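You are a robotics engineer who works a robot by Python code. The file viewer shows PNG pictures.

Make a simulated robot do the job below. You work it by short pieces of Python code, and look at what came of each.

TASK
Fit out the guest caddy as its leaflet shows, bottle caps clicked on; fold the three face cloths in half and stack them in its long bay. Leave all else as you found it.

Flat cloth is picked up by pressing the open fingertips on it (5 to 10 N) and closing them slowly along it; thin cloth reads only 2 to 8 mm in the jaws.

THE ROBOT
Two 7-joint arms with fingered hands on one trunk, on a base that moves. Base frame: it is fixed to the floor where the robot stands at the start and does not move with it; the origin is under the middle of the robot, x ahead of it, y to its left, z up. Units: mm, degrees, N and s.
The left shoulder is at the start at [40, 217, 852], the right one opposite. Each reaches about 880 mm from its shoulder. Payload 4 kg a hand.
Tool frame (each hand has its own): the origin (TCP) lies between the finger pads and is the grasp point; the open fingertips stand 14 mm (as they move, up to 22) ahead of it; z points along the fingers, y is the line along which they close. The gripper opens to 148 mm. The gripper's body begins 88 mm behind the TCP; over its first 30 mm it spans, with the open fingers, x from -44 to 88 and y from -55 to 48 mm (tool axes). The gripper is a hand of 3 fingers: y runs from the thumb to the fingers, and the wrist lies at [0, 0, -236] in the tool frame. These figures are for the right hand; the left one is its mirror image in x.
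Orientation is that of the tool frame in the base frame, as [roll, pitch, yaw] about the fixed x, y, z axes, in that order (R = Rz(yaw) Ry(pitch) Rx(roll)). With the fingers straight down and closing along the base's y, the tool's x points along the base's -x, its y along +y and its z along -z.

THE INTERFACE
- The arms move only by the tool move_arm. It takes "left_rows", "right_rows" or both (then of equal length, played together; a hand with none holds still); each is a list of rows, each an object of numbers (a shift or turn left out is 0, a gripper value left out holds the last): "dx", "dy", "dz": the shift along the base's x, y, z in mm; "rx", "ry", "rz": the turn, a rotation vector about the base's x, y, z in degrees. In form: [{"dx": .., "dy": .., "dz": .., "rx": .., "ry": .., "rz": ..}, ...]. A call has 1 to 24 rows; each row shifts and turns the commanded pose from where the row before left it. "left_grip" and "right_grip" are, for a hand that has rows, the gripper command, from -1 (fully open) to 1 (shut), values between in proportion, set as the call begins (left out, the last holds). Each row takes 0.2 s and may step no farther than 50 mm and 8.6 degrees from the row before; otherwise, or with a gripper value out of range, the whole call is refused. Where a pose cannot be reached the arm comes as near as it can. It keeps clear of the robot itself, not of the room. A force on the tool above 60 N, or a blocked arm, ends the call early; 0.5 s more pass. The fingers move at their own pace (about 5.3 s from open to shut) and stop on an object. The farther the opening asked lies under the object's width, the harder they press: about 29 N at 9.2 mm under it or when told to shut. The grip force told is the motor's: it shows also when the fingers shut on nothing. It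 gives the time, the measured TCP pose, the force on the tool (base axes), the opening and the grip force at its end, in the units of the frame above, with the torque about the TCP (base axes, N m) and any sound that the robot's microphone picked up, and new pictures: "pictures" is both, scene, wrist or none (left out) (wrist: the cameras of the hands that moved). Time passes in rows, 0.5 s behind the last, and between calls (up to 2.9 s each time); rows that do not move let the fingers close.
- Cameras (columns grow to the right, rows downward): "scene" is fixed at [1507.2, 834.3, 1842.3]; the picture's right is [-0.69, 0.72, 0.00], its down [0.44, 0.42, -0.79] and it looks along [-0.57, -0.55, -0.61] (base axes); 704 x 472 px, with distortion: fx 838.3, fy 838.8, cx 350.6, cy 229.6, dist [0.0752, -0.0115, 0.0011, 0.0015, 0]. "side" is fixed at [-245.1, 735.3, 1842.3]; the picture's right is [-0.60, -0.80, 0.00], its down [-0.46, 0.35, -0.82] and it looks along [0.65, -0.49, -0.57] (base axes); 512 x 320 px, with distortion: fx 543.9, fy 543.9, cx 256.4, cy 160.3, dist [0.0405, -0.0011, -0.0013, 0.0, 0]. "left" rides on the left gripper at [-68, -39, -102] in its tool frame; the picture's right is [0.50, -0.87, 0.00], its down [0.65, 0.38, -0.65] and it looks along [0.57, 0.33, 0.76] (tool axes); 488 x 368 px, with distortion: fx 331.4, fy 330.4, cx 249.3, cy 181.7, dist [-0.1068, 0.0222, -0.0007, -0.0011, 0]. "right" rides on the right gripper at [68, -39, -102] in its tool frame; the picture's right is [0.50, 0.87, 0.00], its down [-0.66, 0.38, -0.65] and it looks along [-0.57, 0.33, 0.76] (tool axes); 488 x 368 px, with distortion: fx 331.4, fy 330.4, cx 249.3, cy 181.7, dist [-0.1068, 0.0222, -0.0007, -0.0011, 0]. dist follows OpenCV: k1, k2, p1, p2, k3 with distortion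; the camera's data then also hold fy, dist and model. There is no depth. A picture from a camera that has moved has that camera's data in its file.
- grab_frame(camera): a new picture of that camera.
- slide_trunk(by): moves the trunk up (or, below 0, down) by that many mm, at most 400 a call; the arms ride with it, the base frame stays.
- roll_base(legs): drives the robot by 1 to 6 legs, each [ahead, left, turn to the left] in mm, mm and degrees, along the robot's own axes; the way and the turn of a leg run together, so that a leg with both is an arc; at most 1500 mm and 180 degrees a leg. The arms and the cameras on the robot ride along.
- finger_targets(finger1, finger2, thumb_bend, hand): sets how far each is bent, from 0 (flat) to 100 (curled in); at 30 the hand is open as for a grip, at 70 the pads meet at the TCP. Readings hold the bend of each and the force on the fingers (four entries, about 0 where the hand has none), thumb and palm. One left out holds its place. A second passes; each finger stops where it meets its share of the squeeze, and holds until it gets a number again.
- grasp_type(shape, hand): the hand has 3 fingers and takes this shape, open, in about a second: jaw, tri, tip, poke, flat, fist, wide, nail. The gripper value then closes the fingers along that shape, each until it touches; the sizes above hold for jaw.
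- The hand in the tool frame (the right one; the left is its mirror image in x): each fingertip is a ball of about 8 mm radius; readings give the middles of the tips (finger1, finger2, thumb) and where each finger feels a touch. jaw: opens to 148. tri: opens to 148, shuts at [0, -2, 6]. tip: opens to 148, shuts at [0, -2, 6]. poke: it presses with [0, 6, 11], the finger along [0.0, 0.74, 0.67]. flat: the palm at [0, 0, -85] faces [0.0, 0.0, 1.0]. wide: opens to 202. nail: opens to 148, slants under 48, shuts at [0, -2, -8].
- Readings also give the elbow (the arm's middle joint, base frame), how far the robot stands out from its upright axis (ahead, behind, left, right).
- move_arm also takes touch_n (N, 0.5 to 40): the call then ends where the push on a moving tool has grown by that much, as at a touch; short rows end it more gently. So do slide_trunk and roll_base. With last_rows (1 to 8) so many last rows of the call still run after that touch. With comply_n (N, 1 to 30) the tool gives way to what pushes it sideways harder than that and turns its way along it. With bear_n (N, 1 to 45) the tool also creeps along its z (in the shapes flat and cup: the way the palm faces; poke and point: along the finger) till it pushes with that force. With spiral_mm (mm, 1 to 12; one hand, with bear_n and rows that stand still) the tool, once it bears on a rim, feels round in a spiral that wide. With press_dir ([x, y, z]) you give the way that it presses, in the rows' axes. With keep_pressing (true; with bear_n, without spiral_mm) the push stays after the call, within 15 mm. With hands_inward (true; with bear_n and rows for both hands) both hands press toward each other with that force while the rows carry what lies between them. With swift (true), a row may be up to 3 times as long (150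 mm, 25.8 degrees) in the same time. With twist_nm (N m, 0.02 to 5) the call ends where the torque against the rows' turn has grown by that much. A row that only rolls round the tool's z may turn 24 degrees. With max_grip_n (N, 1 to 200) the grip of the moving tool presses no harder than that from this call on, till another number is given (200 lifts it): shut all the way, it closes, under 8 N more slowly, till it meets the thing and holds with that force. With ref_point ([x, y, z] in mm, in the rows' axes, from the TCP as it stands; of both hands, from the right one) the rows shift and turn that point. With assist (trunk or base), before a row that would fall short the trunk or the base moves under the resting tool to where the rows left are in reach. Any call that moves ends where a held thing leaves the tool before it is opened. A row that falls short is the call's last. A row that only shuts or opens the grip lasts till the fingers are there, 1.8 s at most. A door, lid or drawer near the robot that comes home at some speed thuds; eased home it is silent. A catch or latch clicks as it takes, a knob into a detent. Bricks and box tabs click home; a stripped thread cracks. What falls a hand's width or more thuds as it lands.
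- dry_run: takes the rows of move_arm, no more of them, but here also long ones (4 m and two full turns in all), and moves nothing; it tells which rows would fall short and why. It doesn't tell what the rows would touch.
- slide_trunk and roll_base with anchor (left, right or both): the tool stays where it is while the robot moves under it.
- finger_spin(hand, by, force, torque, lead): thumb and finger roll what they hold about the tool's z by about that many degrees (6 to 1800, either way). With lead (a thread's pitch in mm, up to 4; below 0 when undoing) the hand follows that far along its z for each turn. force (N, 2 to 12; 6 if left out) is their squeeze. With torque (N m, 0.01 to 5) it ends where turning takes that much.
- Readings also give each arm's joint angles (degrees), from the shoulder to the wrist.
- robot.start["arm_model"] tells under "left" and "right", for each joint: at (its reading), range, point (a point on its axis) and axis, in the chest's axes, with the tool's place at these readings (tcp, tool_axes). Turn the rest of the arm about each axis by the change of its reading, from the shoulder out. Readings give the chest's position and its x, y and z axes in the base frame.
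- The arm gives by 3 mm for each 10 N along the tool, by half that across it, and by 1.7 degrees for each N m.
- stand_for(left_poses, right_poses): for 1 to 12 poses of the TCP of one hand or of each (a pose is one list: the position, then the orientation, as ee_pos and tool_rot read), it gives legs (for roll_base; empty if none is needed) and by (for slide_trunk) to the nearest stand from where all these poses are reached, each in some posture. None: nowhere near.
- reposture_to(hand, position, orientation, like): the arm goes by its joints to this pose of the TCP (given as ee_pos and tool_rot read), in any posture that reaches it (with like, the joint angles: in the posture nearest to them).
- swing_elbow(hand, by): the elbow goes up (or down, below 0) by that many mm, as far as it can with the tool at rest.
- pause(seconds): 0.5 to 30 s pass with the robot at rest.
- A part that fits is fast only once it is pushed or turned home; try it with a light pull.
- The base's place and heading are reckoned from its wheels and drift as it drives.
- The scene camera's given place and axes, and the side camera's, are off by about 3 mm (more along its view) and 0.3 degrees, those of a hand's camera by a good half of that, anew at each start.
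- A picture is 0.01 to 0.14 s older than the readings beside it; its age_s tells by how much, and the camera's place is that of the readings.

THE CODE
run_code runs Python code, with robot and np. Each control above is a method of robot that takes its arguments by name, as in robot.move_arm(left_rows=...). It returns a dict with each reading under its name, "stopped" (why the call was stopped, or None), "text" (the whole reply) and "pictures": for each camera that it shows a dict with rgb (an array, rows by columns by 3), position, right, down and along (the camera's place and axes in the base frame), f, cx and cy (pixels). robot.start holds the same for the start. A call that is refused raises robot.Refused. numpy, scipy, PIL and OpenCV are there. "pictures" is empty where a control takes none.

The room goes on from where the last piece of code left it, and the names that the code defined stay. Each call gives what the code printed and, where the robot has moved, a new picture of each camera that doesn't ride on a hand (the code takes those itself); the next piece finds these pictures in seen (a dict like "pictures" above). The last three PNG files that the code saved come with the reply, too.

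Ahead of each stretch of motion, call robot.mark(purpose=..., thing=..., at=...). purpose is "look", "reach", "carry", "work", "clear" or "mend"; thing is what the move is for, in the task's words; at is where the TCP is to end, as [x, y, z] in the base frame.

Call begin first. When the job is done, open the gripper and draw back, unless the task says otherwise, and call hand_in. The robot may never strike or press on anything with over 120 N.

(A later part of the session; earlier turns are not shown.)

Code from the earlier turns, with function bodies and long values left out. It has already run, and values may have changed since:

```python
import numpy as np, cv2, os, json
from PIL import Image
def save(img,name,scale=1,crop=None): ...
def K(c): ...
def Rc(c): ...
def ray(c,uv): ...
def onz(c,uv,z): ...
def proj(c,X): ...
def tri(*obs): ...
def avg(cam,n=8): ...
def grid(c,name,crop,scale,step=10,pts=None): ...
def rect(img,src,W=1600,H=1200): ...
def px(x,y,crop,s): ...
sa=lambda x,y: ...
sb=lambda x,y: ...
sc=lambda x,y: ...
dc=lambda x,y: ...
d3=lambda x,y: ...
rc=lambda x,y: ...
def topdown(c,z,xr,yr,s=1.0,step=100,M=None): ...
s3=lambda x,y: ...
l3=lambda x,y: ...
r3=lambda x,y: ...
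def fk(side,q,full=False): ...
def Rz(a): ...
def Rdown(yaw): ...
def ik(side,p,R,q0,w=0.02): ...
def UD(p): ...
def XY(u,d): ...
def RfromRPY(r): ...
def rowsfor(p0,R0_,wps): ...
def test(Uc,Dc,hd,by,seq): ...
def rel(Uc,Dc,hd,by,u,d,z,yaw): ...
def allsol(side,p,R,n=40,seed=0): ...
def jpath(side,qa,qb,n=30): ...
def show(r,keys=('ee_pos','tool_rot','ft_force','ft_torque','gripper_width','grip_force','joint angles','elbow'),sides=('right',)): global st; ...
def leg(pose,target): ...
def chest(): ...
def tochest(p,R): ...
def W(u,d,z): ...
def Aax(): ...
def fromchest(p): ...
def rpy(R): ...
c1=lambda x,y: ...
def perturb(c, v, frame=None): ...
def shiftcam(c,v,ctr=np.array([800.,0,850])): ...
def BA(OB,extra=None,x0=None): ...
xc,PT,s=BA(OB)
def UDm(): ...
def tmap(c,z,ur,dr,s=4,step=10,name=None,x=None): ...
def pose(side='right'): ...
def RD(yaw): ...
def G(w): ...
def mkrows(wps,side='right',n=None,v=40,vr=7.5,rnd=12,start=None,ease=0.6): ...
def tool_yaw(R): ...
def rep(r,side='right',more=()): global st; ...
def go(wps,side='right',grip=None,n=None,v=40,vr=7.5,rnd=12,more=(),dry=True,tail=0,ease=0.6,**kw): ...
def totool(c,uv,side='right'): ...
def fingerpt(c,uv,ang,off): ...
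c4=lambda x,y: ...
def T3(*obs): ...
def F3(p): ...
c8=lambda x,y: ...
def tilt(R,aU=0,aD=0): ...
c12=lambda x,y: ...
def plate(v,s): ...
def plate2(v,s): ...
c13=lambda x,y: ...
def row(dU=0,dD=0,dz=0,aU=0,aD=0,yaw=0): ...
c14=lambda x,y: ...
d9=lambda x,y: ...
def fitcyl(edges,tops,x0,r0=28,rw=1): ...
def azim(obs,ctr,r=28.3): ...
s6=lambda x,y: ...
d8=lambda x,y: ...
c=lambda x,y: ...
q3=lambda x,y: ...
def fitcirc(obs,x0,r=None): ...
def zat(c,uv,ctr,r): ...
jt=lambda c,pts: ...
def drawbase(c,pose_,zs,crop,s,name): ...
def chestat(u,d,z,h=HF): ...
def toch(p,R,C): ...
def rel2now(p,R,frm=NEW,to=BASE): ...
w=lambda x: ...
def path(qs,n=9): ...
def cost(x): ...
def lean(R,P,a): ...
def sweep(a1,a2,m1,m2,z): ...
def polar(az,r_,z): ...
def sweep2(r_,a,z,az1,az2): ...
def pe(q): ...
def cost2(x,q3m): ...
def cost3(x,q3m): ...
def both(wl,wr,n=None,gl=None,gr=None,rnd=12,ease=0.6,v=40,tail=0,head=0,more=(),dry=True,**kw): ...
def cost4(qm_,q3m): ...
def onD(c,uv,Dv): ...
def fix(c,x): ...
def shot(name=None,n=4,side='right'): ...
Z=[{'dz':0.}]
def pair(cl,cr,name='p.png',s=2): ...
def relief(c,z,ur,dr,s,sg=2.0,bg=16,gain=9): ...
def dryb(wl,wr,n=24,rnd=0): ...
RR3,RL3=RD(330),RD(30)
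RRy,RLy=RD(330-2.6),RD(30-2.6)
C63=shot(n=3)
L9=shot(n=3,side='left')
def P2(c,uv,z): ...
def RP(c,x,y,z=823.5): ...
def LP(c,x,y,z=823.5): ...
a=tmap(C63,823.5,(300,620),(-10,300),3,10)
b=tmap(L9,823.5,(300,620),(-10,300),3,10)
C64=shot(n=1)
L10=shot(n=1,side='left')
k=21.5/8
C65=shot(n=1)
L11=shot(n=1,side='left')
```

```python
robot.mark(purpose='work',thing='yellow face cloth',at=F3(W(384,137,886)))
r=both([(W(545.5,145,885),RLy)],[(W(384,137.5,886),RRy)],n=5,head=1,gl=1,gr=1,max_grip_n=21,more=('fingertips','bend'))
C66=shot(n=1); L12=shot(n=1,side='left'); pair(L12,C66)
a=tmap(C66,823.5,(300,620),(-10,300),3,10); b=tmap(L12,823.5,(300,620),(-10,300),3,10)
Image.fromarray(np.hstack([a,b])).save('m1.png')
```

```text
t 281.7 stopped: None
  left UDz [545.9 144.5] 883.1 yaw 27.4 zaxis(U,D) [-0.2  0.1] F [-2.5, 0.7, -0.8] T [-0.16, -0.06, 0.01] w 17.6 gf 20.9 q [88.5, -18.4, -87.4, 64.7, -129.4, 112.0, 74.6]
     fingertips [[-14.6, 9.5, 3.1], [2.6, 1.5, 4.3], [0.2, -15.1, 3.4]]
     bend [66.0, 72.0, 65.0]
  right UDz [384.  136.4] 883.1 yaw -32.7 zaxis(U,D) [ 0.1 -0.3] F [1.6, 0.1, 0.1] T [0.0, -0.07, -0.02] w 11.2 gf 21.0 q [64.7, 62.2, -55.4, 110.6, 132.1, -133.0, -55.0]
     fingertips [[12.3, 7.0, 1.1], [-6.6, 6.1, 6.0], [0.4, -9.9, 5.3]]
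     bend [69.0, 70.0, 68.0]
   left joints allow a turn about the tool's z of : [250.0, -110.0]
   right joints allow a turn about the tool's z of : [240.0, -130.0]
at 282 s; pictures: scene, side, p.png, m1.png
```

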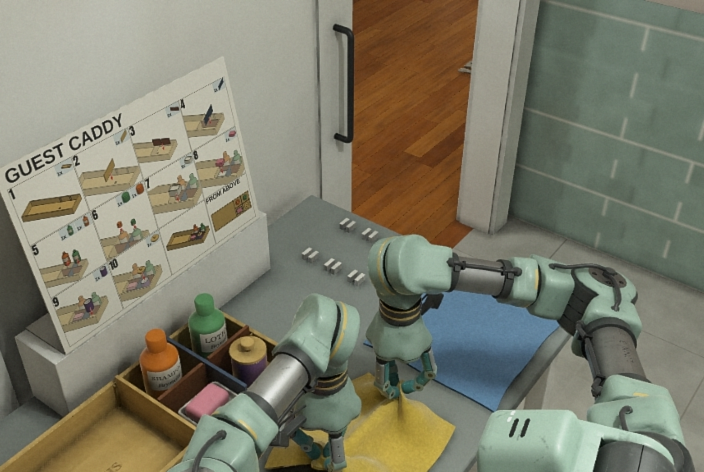

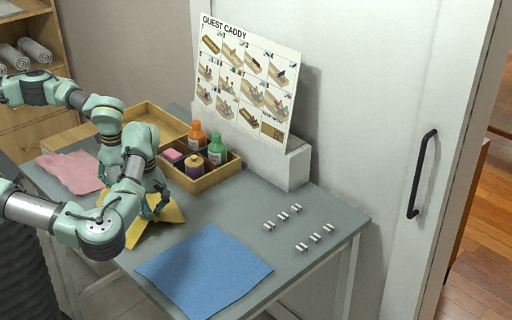

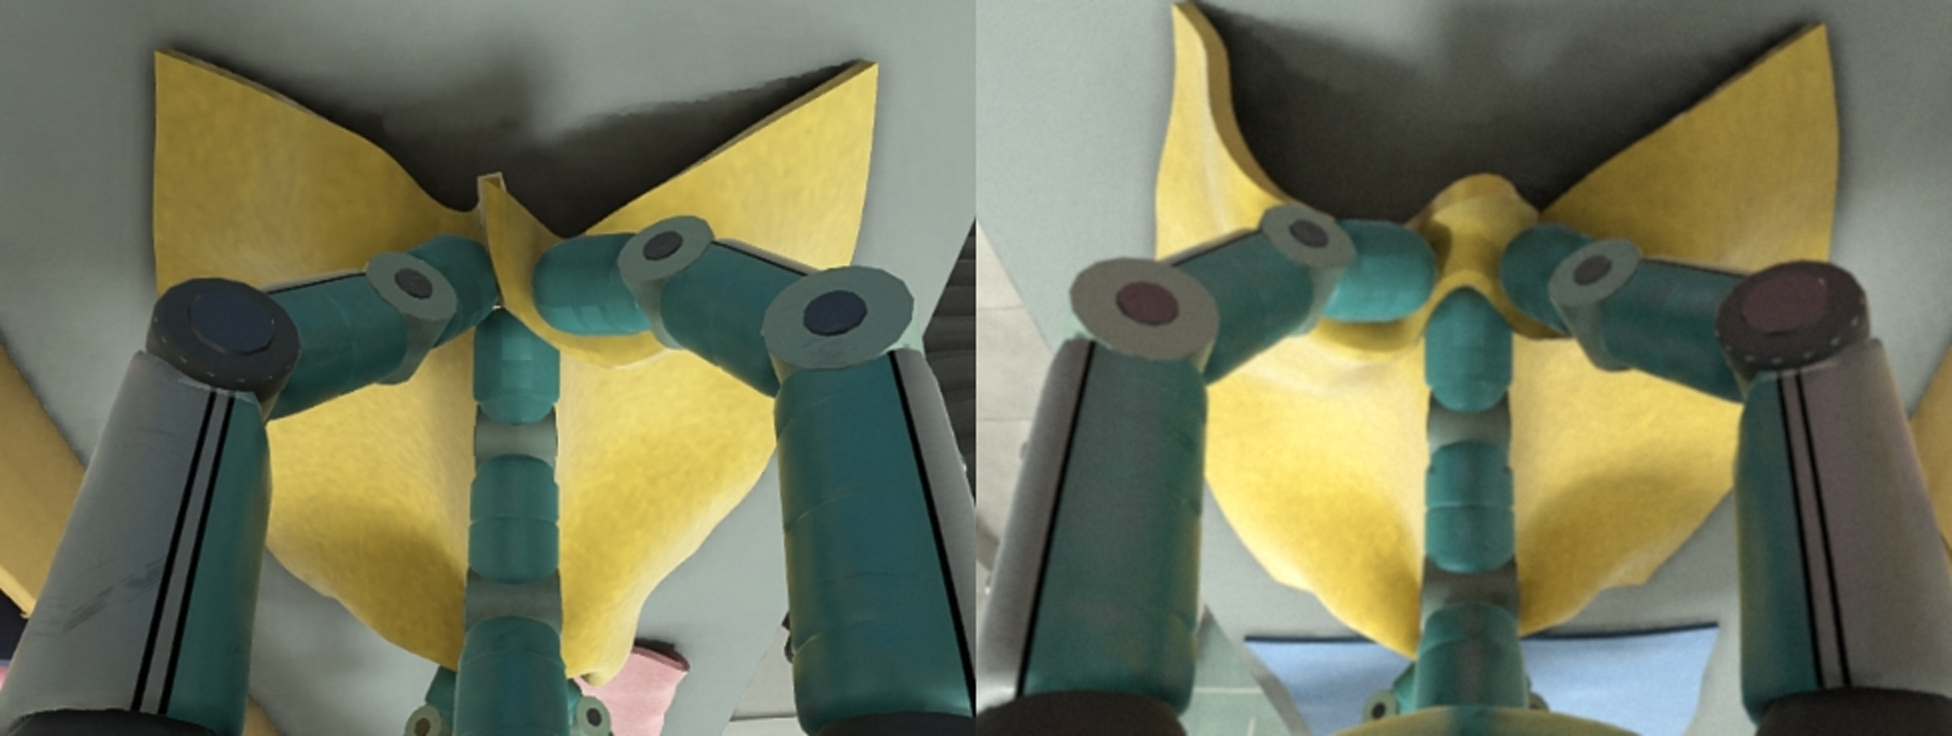

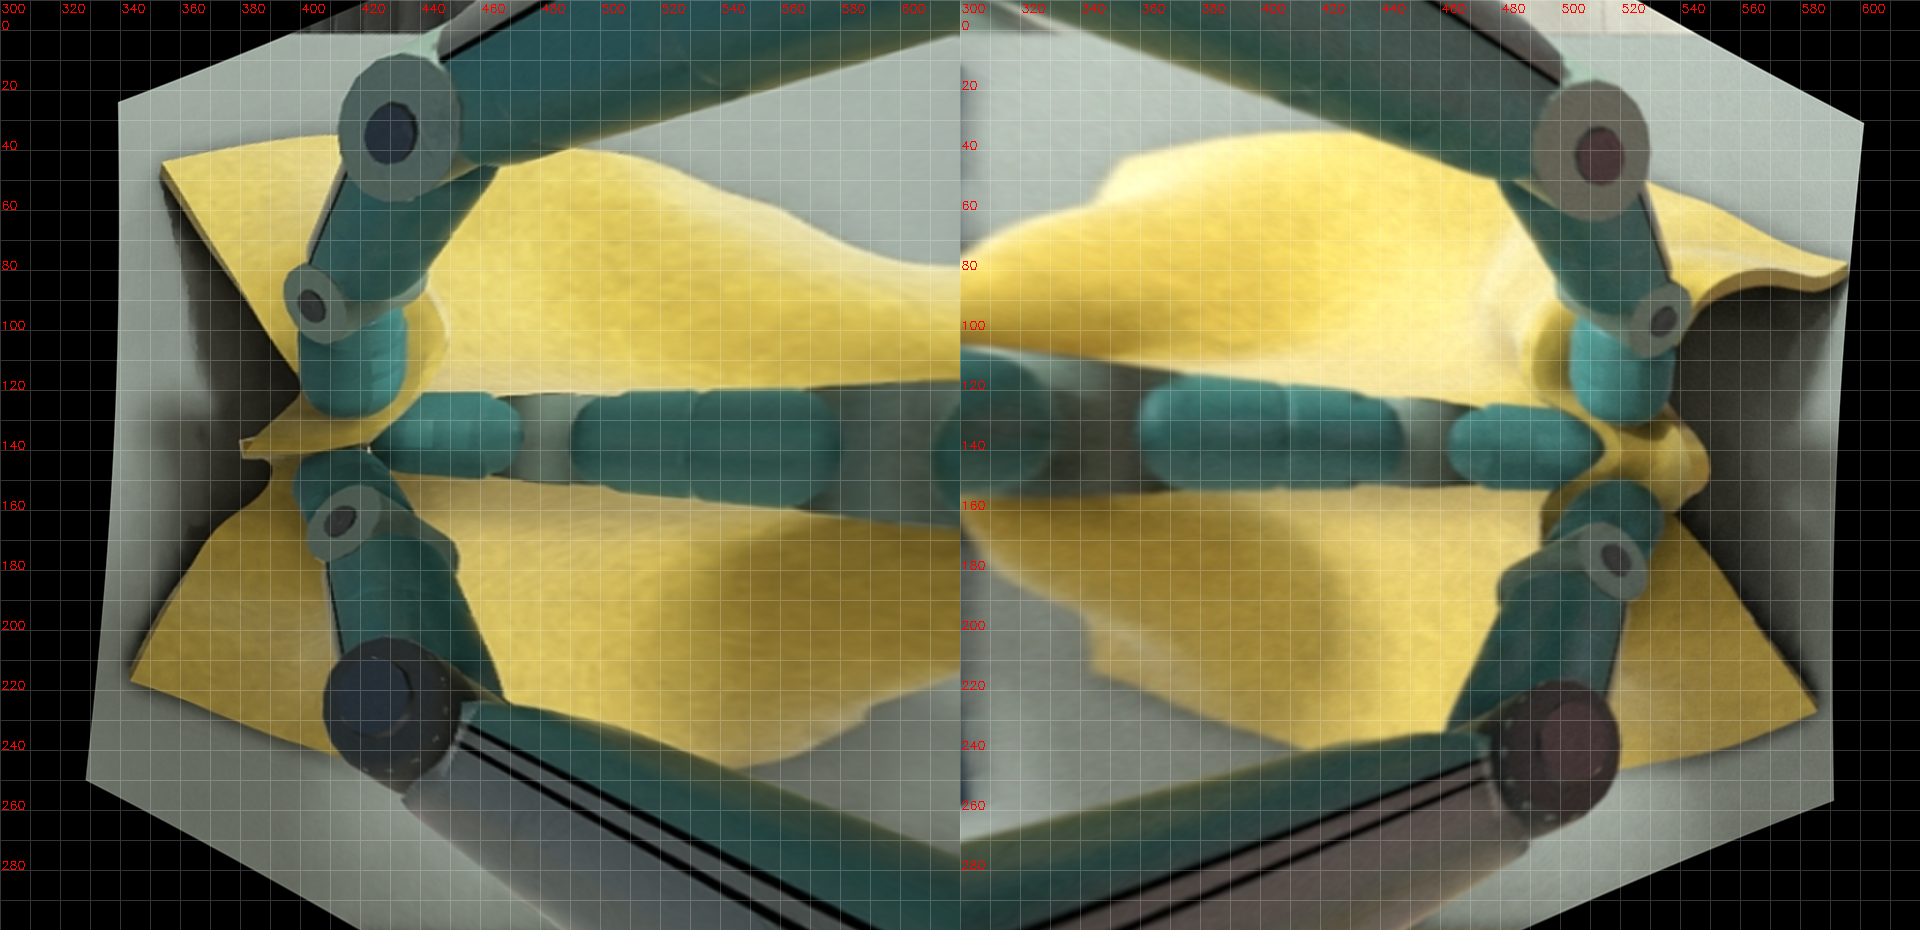

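```python
robot.mark(purpose='carry',thing='yellow face cloth',at=F3(W(692,260,1015)))
r=both([(W(544.5,145,985),RLy),(W(640,175,1015),RD(29)),(W(850.5,260,1015),RL3)],[(W(385.3,137,985),RRy),(W(481,171,1015),RD(329)),(W(691.5,260,1015),RR3)],n=20,rnd=25,more=('fingertips','bend'))
C67=shot(n=1); L13=shot(n=1,side='left'); pair(L13,C67)
D10=avg('side',1); D10['id']='D'; S10=avg('scene',1); S10['id']='S'; grid(D10,'g1.png',(20,30,220,210),6)
```

```text
t 287.0 stopped: None
  left UDz [851.7 260.6] 1015.1 yaw 30.0 zaxis(U,D) [0.4 0. ] F [-2.2, 0.7, -0.5] T [-0.16, -0.1, 0.0] w 17.6 gf 21.0 q [104.0, 20.9, -88.9, 77.9, -121.2, 122.5, 46.2]
     fingertips [[-14.6, 9.5, 3.1], [2.6, 1.5, 4.3], [0.2, -15.1, 3.4]]
     bend [66.0, 72.0, 65.0]
  right UDz [691.2 260.4] 1015.1 yaw -30.2 zaxis(U,D) [-0.3  0.3] F [0.8, 0.3, 0.3] T [-0.04, -0.13, -0.02] w 11.2 gf 20.8 q [98.7, 14.0, -79.2, 73.8, 142.5, -132.1, -40.9]
     fingertips [[12.3, 7.0, 1.1], [-6.6, 6.1, 6.0], [0.4, -9.9, 5.3]]
     bend [69.0, 70.0, 68.0]
   left joints allow a turn about the tool's z of : [220.0, -150.0]
   right joints allow a turn about the tool's z of : [250.0, -150.0]
at 289 s; pictures: scene, side, p.png, g1.png
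```

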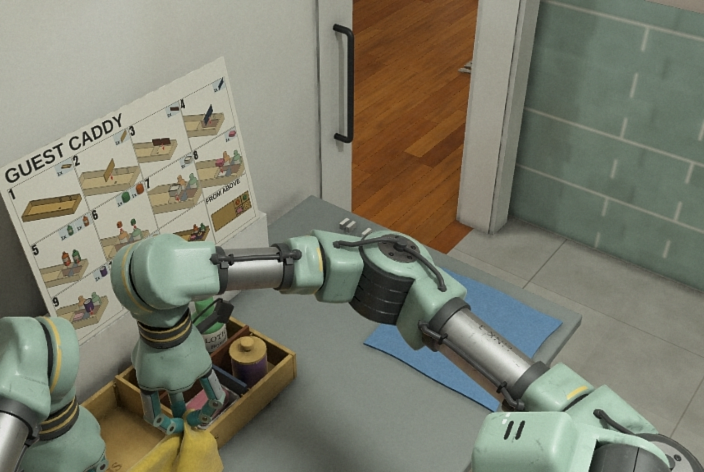

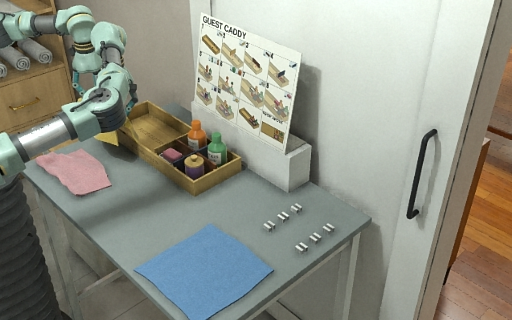

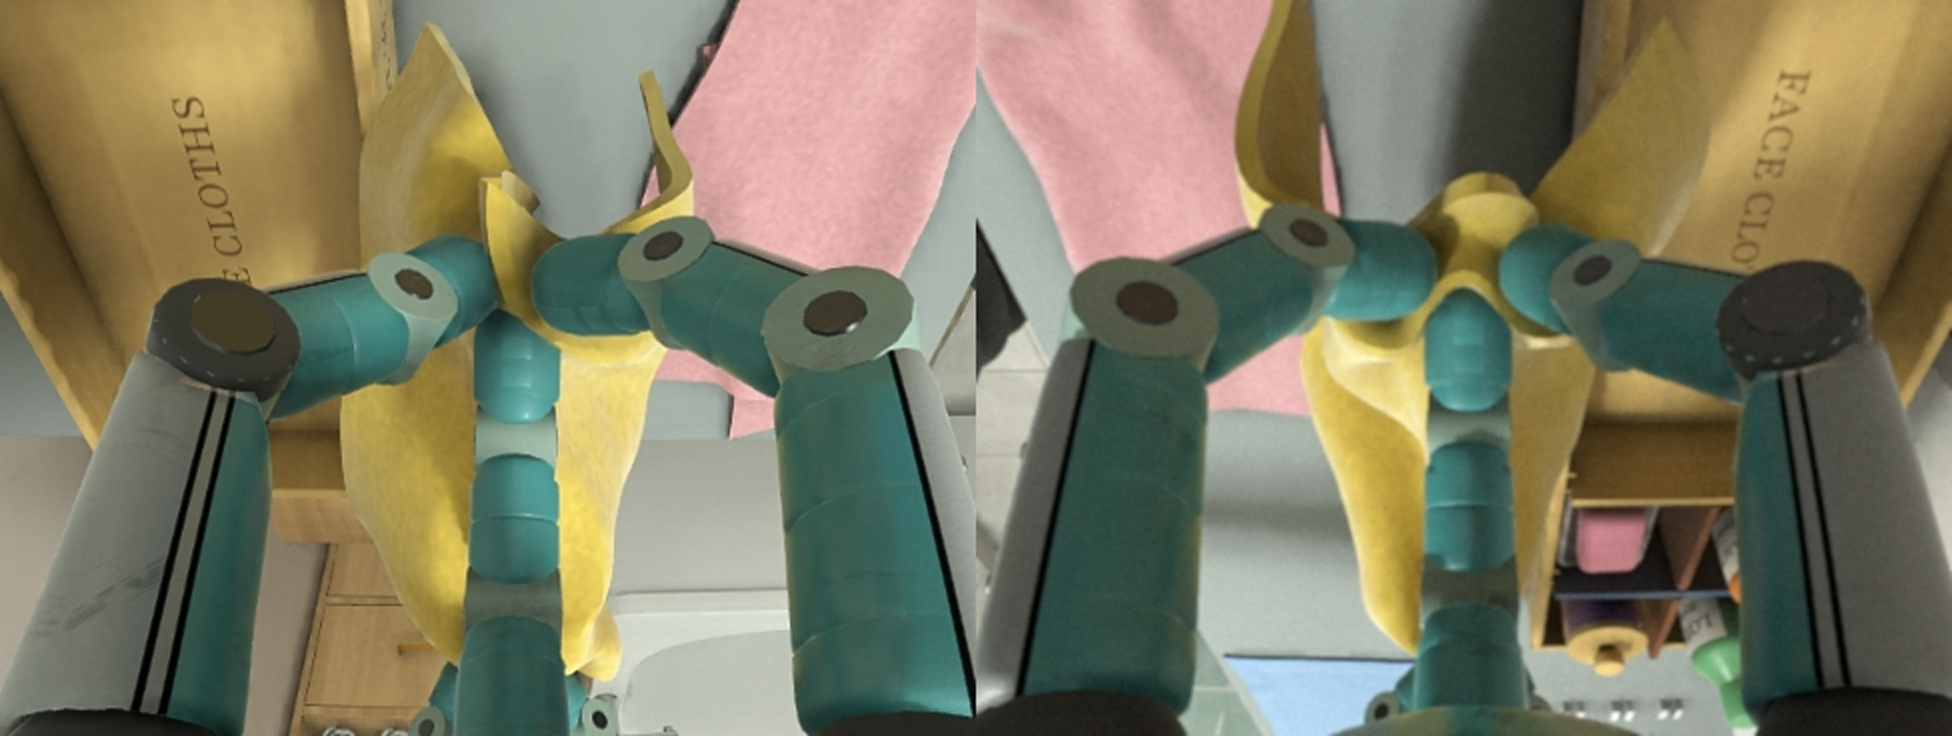

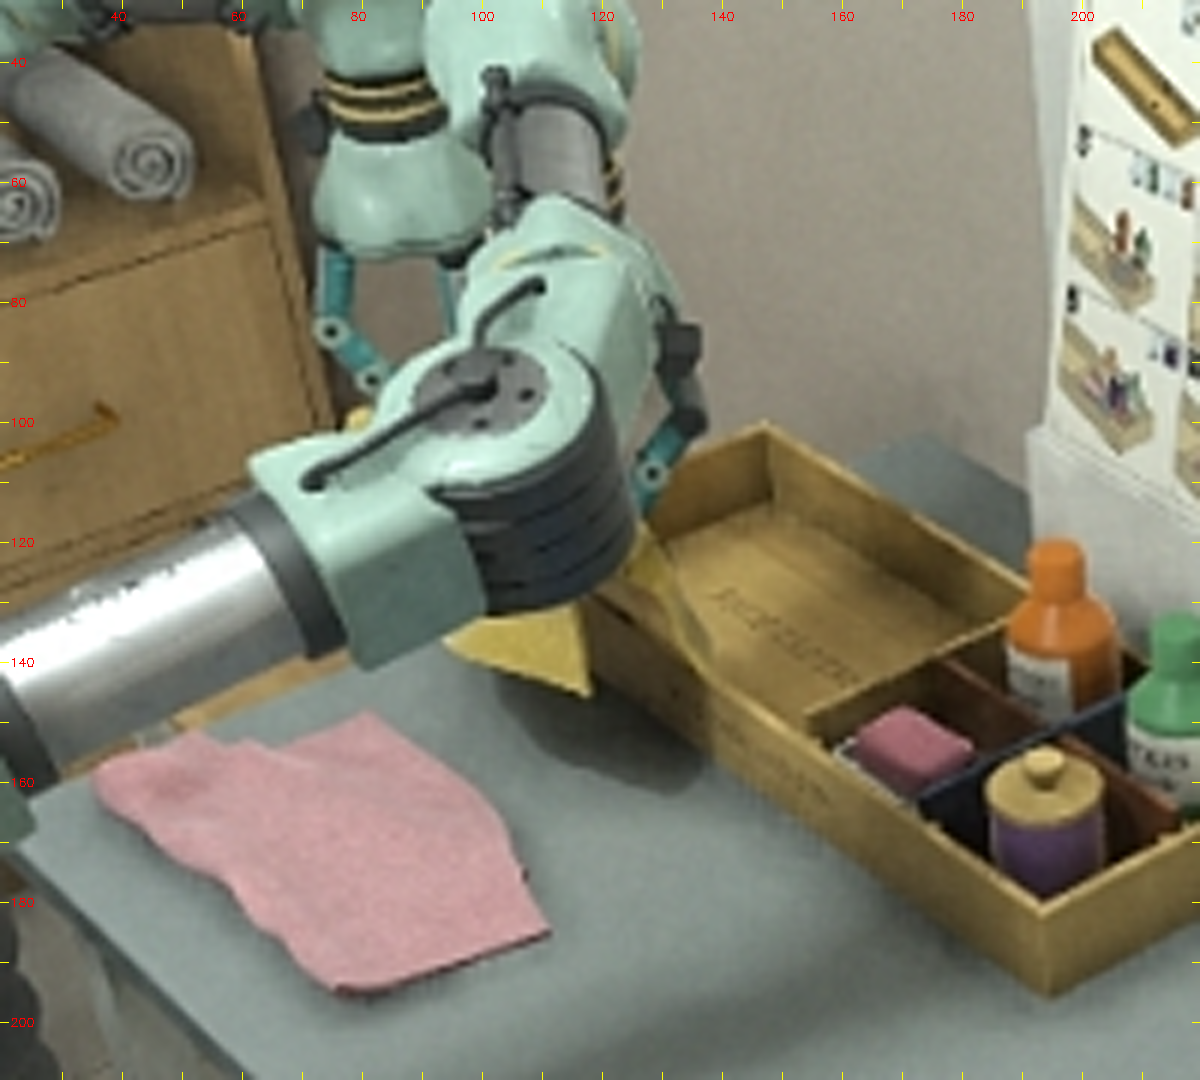

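```python
print('front',T3((C67,(323,36)),(D10,(118,145.5))))
print('back',T3((C67,(214.5,11)),(D10,(139,141))))
def along(c,uv,zs=(880,895,910,925)):
    o,d=ray(fix(c,xc),uv); return [(UD(o+d*(z-o[2])/d[2]).tolist(),z) for z in zs]
print('Rback',along(C67,(214.5,11))); print('Rfront',along(C67,(323,36)))
print('Lback',along(L13,(344,9))); print('Lfront',along(L13,(158,0)))
print('R back mid',along(C67,(171,215)),'\nR front mid',along(C67,(325,200)))
grid(S10,'g1.png',(110,380,260,472),8)
```

```text
front (array([669.3, 221. ]), np.float64(920.8), [2.3, 2.3])
back (array([656.9, 285.3]), np.float64(913.0), [4.1, 4.1])
Rback [([666.3, 285.2], 880), ([663.0, 283.7], 895), ([659.7, 282.1], 910), ([656.3, 280.6], 925)]
Rfront [([682.8, 210.6], 880), ([678.4, 213.7], 895), ([674.0, 216.9], 910), ([669.7, 220.0], 925)]
Lback [([878.9, 323.3], 880), ([882.1, 319.3], 895), ([885.3, 315.3], 910), ([888.5, 311.3], 925)]
Lfront [([884.4, 199.8], 880), ([887.2, 203.6], 895), ([890.1, 207.3], 910), ([892.9, 211.1], 925)]
R back mid [([862.8, 344.7], 880), ([847.0, 339.4], 895), ([831.3, 334.1], 910), ([815.6, 328.8], 925)] 
R front mid [([841.2, 187.4], 880), ([826.8, 192.0], 895), ([812.5, 196.6], 910), ([798.1, 201.3], 925)]
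at 289 s; pictures: g1.png
```

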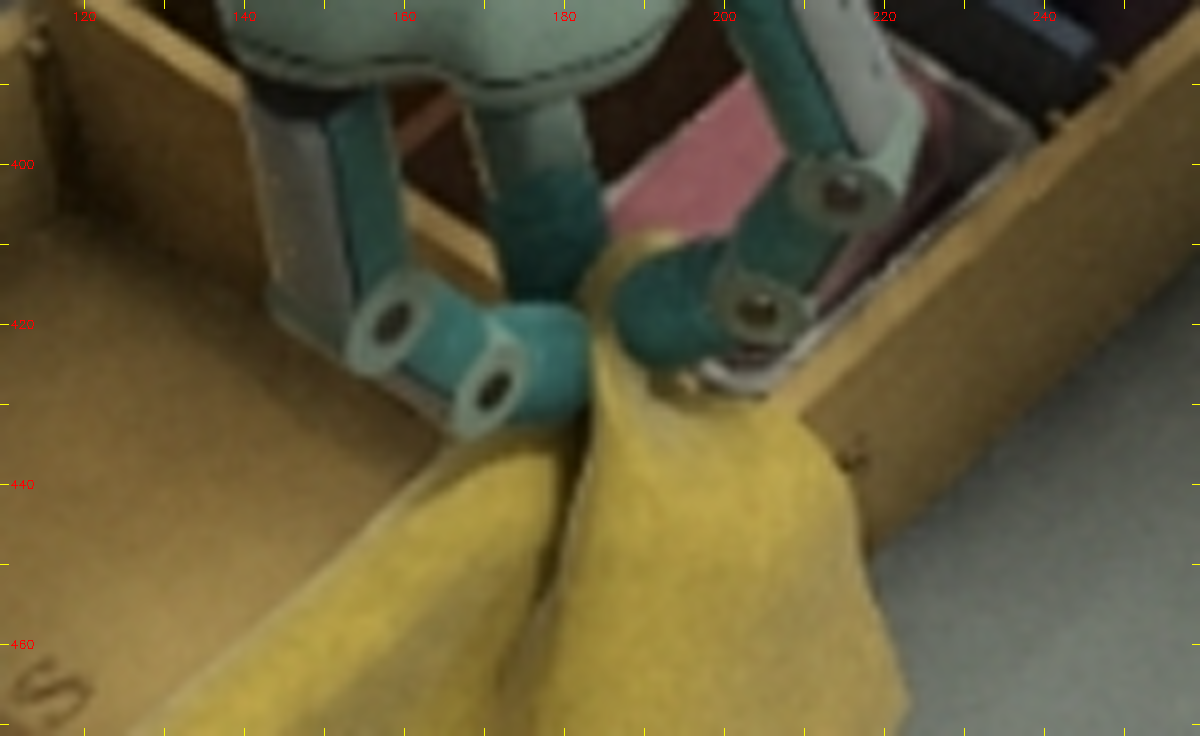

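```python
T=lambda R_,a:tilt(R_,0,a)
def lay(pth,uL=850,uR=692,**kw): return both([(W(uL,d,z),T(RL3,a)) for d,z,a in pth],[(W(uR,d,z),T(RR3,a)) for d,z,a in pth],**kw)
robot.mark(purpose='carry',thing='yellow face cloth',at=F3(W(692,360,878)))
r=lay([(375,1012,26),(440,975,38)],n=11,rnd=20)
C68=shot(n=1); L14=shot(n=1,side='left'); pair(L14,C68)
D11=avg('side',1); D11['id']='D'; S11=avg('scene',1); S11['id']='S'; grid(D11,'g1.png',(80,50,260,190),7); grid(S11,'g2.png',(0,290,230,472),5)
```

```text
t 291.5 stopped: None
  left UDz [849.8 439.6] 975.0 yaw 36.1 zaxis(U,D) [-0.3 35.2] F [-1.1, 1.5, -0.6] T [-0.25, 0.0, 0.01] w 17.6 gf 21.3 q [92.2, 18.8, -85.4, 71.6, -146.2, 86.9, 61.2]
  right UDz [692.4 440.3] 975.0 yaw -35.8 zaxis(U,D) [ 0.2 35. ] F [-1.0, -0.6, -1.4] T [-0.05, -0.26, 0.26] w 10.8 gf 22.0 q [82.6, 9.5, -65.1, 66.2, 74.9, -100.2, -70.7]
   left joints allow a turn about the tool's z of : [250.0, -120.0]
   right joints allow a turn about the tool's z of : [280.0, -100.0]
at 292 s; pictures: scene, side, p.png, g1.png, g2.png
```

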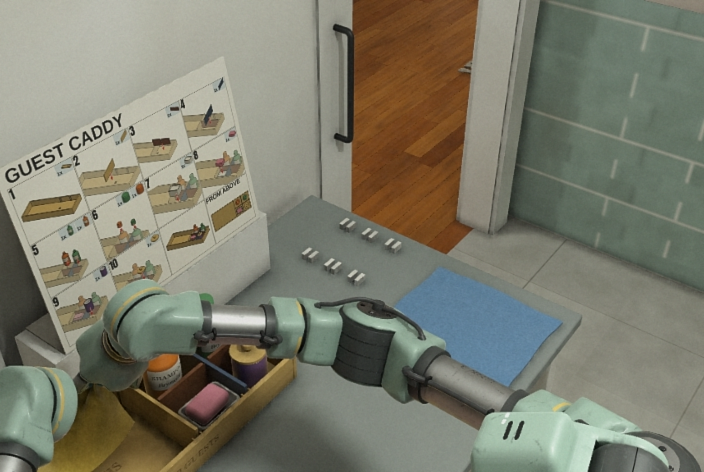

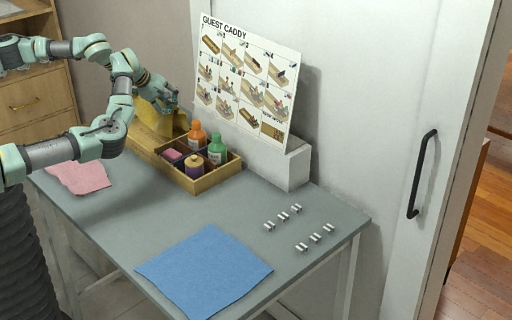

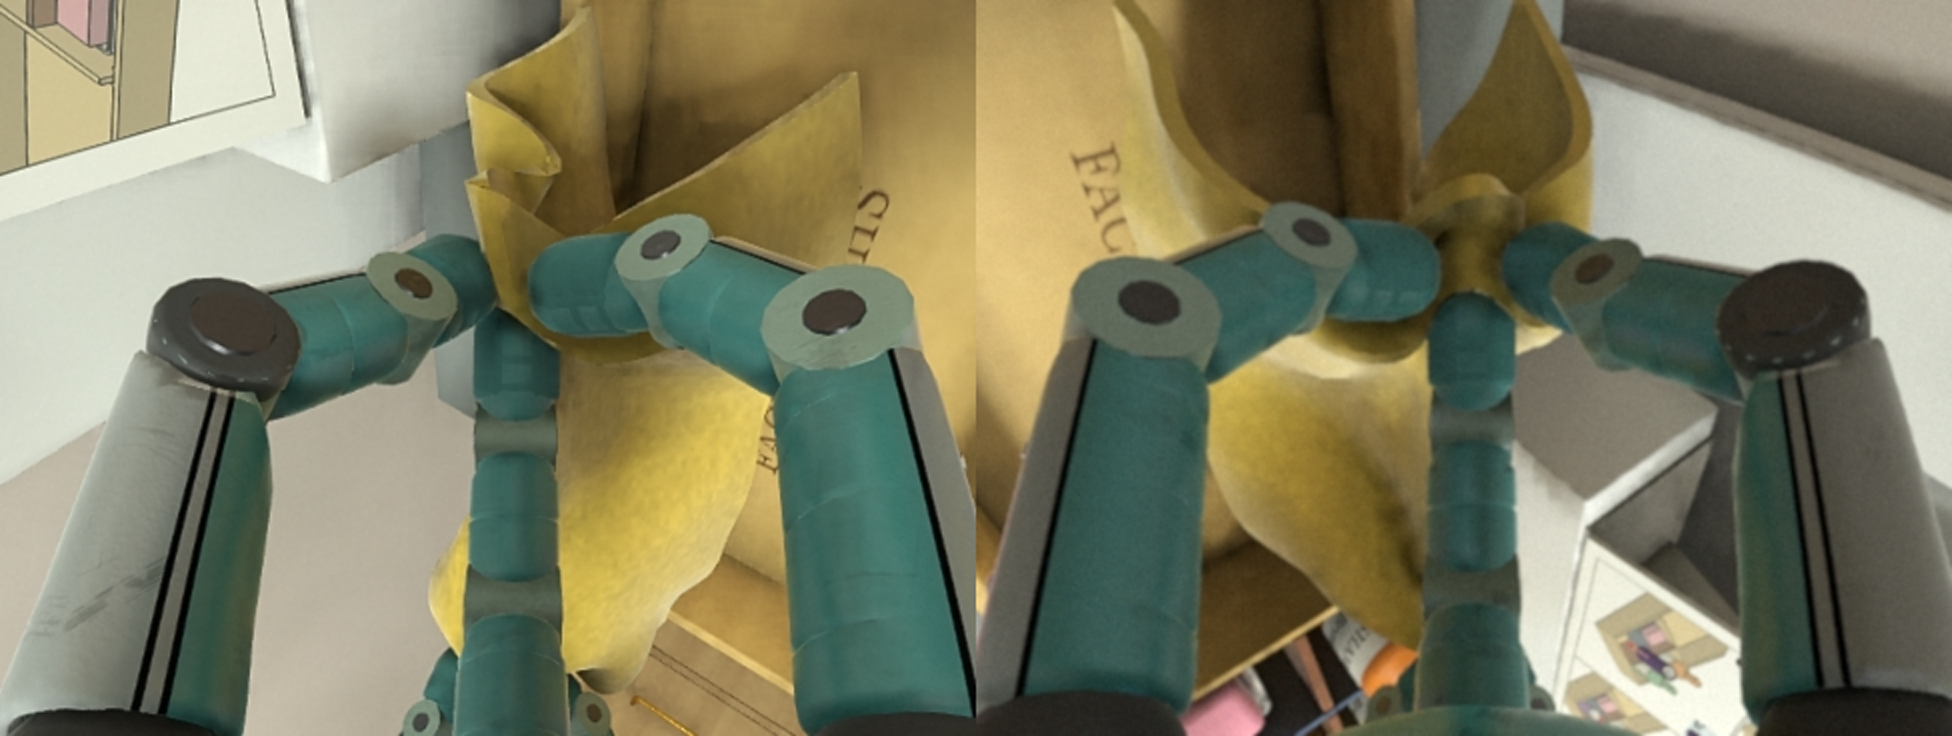

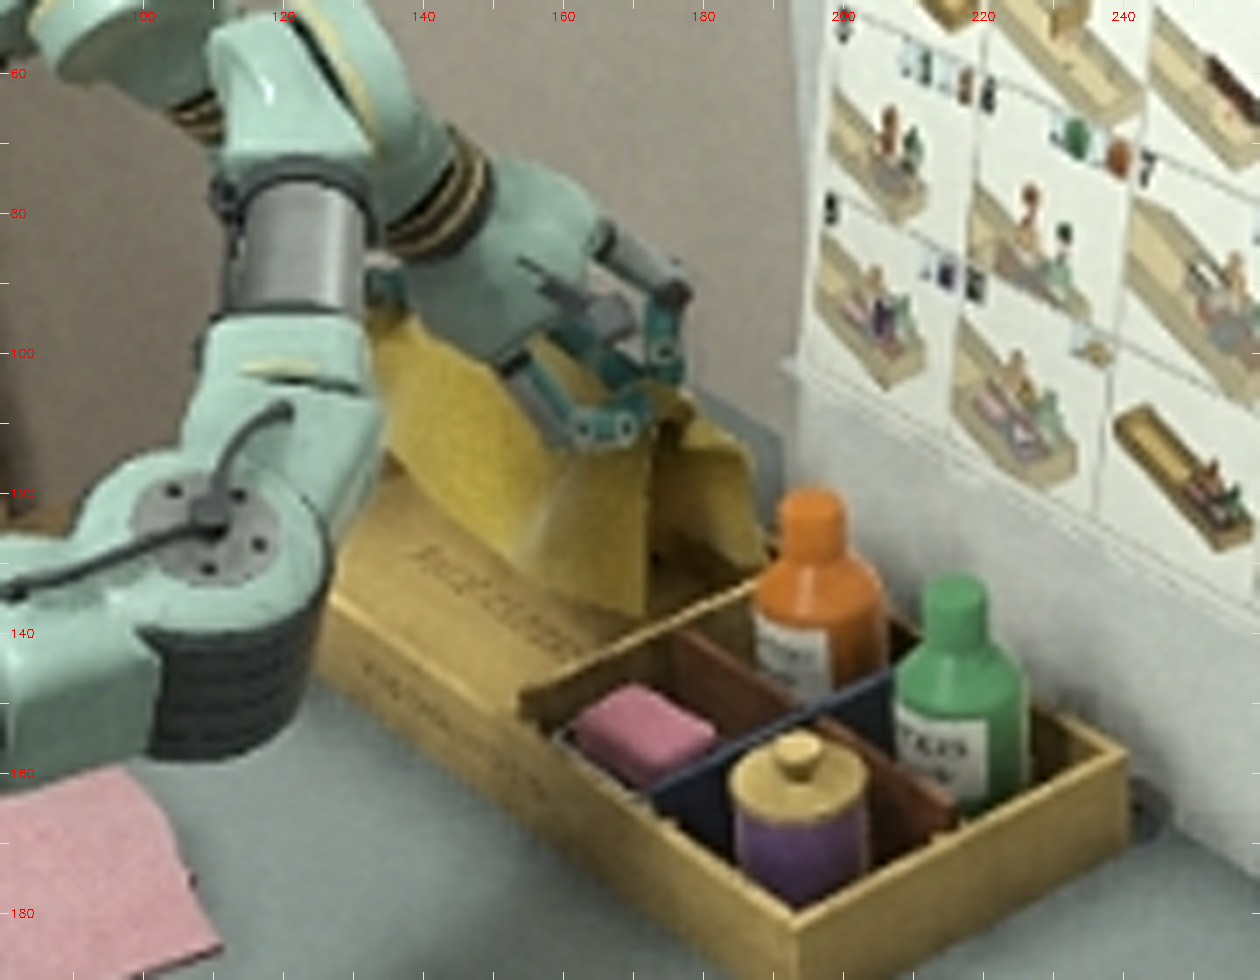

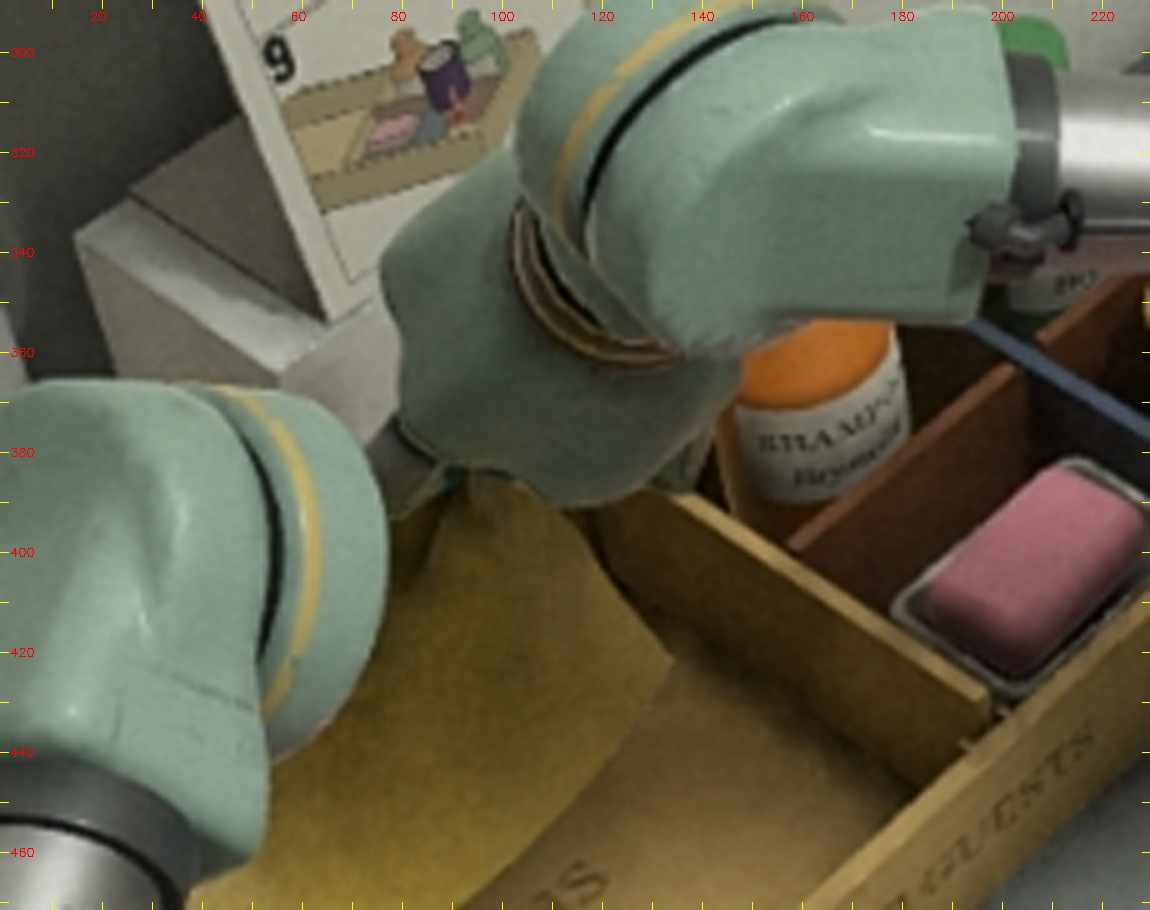

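```python
print('front R',T3((C68,(428.5,36)),(D11,(171.5,137)),(S11,(134.5,421.5))))
print('back R',T3((C68,(292.5,3.5)),(D11,(188,130))))
zs=(860,875,890,905)
print('L front',along(L14,(69,0),zs)); print('L back',along(L14,(272,-2),zs))
# lower edge of the front half: match side-camera points with the scene-camera edge
se=np.array([(134.5,421.5),(127,433),(118,444),(107,456),(97,466),(91,472)]); se=np.array([a+(b-a)*t for a,b in zip(se,se[1:]) for t in np.linspace(0,1,12)])
for uv in [(165,136),(158,133.5),(152,130.5),(145,126),(139,120.5)]:
    res=[(T3((D11,uv),(S11,tuple(s_)))) for s_ in se]; b=min(res,key=lambda t:t[2][0]); print(uv,b)
re=np.array([(428.5,36),(430,80),(424,108),(400,160),(386,200),(375,245),(355,285)]); re=np.array([a+(b-a)*t for a,b in zip(re,re[1:]) for t in np.linspace(0,1,15)])
for uv in [(158,133.5),(152,130.5),(145,126),(139,120.5),(134,114)]:
    res=[(T3((D11,uv),(C68,tuple(s_)))) for s_ in re]; b=min(res,key=lambda t:t[2][0]); print('R',uv,b)
```

```text
front R (array([658.8, 410.1]), np.float64(872.6), [2.0, 1.7, 0.9])
back R (array([659.7, 485.5]), np.float64(869.7), [4.2, 4.2])
L front [([895.2, 414.4], 860), ([897.8, 411.5], 875), ([900.4, 408.5], 890), ([903.0, 405.6], 905)]
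L back [([877.3, 549.4], 860), ([881.2, 536.1], 875), ([885.2, 522.8], 890), ([889.2, 509.5], 905)]
(165, 136) (array([685.3, 404.5]), np.float64(866.6), [0.1, 0.1])
(158, 133.5) (array([723.5, 402.5]), np.float64(859.8), [0.0, 0.0])
(152, 130.5) (array([748.6, 396.6]), np.float64(863.5), [0.6, 0.6])
(145, 126) (array([757.6, 378.4]), np.float64(886.1), [1.7, 1.7])
(139, 120.5) (array([766. , 362.9]), np.float64(909.2), [0.5, 0.5])
R (158, 133.5) (array([725.3, 403.4]), np.float64(858.6), [0.2, 0.2])
R (152, 130.5) (array([763.2, 405. ]), np.float64(852.7), [0.2, 0.2])
R (145, 126) (array([800.9, 402.8]), np.float64(854.7), [0.5, 0.5])
R (139, 120.5) (array([829.4, 398.7]), np.float64(866.3), [0.2, 0.2])
R (134, 114) (array([858.2, 399.1]), np.float64(880.3), [0.1, 0.1])
at 292 s; pictures: none, as the robot has not moved
```

```python
robot.mark(purpose='mend',thing='yellow face cloth',at=F3(W(690,235,972)))
r=lay([(405,1014,30),(260,1014,4),(235,972,0)],uL=848,uR=690,n=15,rnd=18)
C69=shot(n=1); L15=shot(n=1,side='left'); pair(L15,C69)
zs=(850,865,880)
print(robot.dry_run(left_rows=mkrows([(W(848,d,z),T(RL3,a)) for d,z,a in [(335,918,10),(425,880,22),(463,856,27)]],'left',16),right_rows=mkrows([(W(690,d,z),T(RR3,a)) for d,z,a in [(335,918,10),(425,880,22),(463,856,27)]],'right',16))['text'])
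```

```text
t 295.8 stopped: None
  left UDz [848.1 234.3] 971.9 yaw 29.9 zaxis(U,D) [0.  0.1] F [-1.7, -0.2, 0.4] T [-0.01, -0.12, 0.01] w 17.2 gf 20.5 q [98.4, 23.8, -86.6, 88.3, -123.6, 119.7, 54.9]
  right UDz [689.5 234.8] 971.8 yaw -30.2 zaxis(U,D) [0.1 0.2] F [0.6, -0.3, 0.6] T [0.04, -0.07, 0.0] w 9.6 gf 20.8 q [93.2, 17.4, -78.0, 84.5, 137.9, -129.0, -36.6]
   left joints allow a turn about the tool's z of : [230.0, -140.0]
   right joints allow a turn about the tool's z of : [260.0, -160.0]
every row is in reach
left fingertips at the last pose, as now bent (base frame): [[1344.0, 49.0, 847.0], [1334.0, 35.0, 853.0], [1346.0, 24.0, 859.0]]
right fingertips at the last pose, as now bent (base frame): [[1172.0, 26.0, 850.0], [1188.0, 18.0, 849.0], [1177.0, 7.0, 855.0]]
at 297 s; pictures: scene, side, p.png
```

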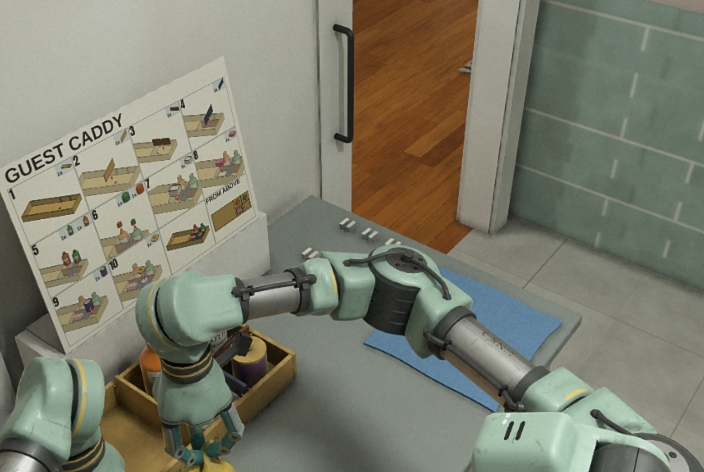

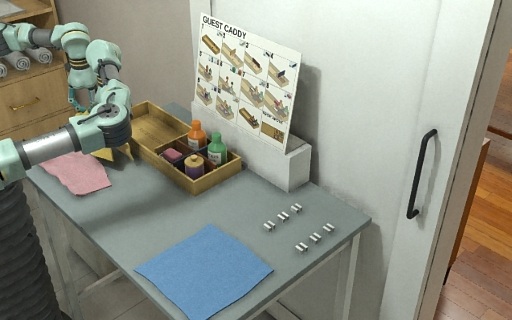

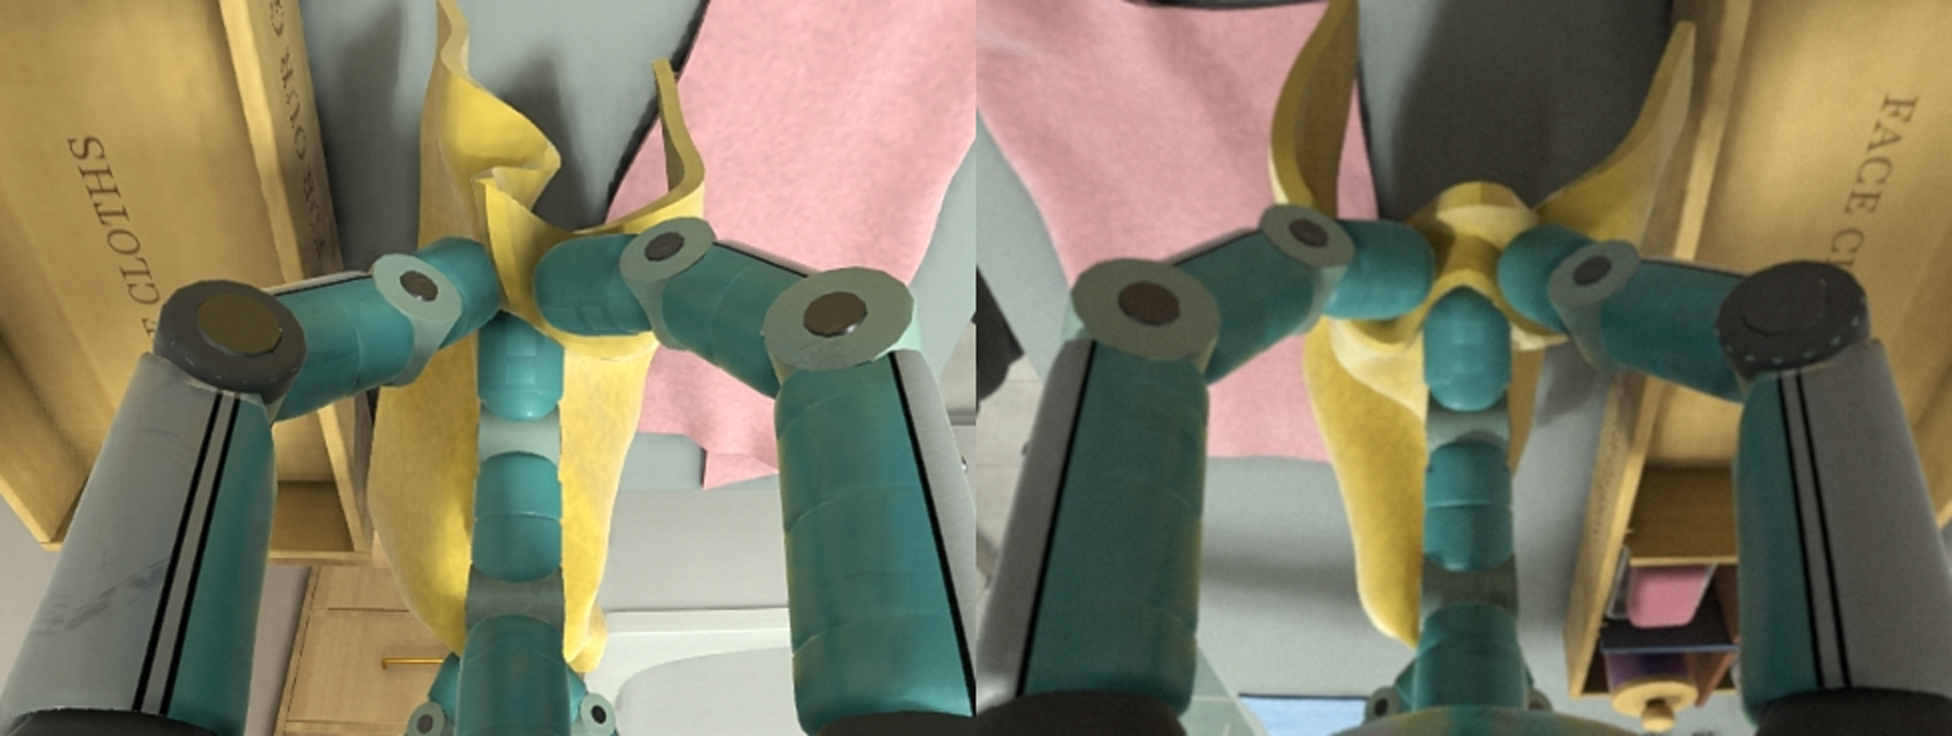

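```python
robot.mark(purpose='carry',thing='yellow face cloth',at=F3(W(690,463,858)))
r=lay([(258,948,2),(335,920,10),(425,884,22),(463,858,27)],uL=848,uR=690,n=17,rnd=15,more=('fingertips',))
C70=shot(n=1); L16=shot(n=1,side='left'); pair(L16,C70)
D12=avg('side',1); D12['id']='D'; S12=avg('scene',1); S12['id']='S'; grid(D12,'g1.png',(80,60,260,190),7); grid(S12,'g2.png',(0,290,230,472),5)
```

```text
t 301.6 stopped: None
  left UDz [848.  464.3] 857.9 yaw 32.8 zaxis(U,D) [-0.2 25.9] F [-1.8, 3.5, 0.3] T [-0.26, -0.09, 0.07] w 17.2 gf 21.0 q [83.5, 7.6, -84.3, 42.4, -136.7, 78.6, 46.6]
     fingertips [[-15.0, 7.8, 2.4], [2.6, 1.5, 4.3], [0.7, -15.7, 3.5]]
  right UDz [690.  462.6] 858.8 yaw -32.5 zaxis(U,D) [-0.3 25.9] F [0.3, -0.4, -0.4] T [0.04, -0.15, 0.11] w 9.6 gf 21.6 q [79.0, -1.2, -65.2, 34.6, 72.9, -85.1, -92.2]
     fingertips [[12.8, 6.6, 1.3], [-4.7, 5.7, 5.6], [0.8, -9.9, 6.5]]
   left joints allow a turn about the tool's z of : [220.0, -130.0]
   right joints allow a turn about the tool's z of : [270.0, -80.0]
at 304 s; pictures: scene, side, p.png, g1.png, g2.png
```

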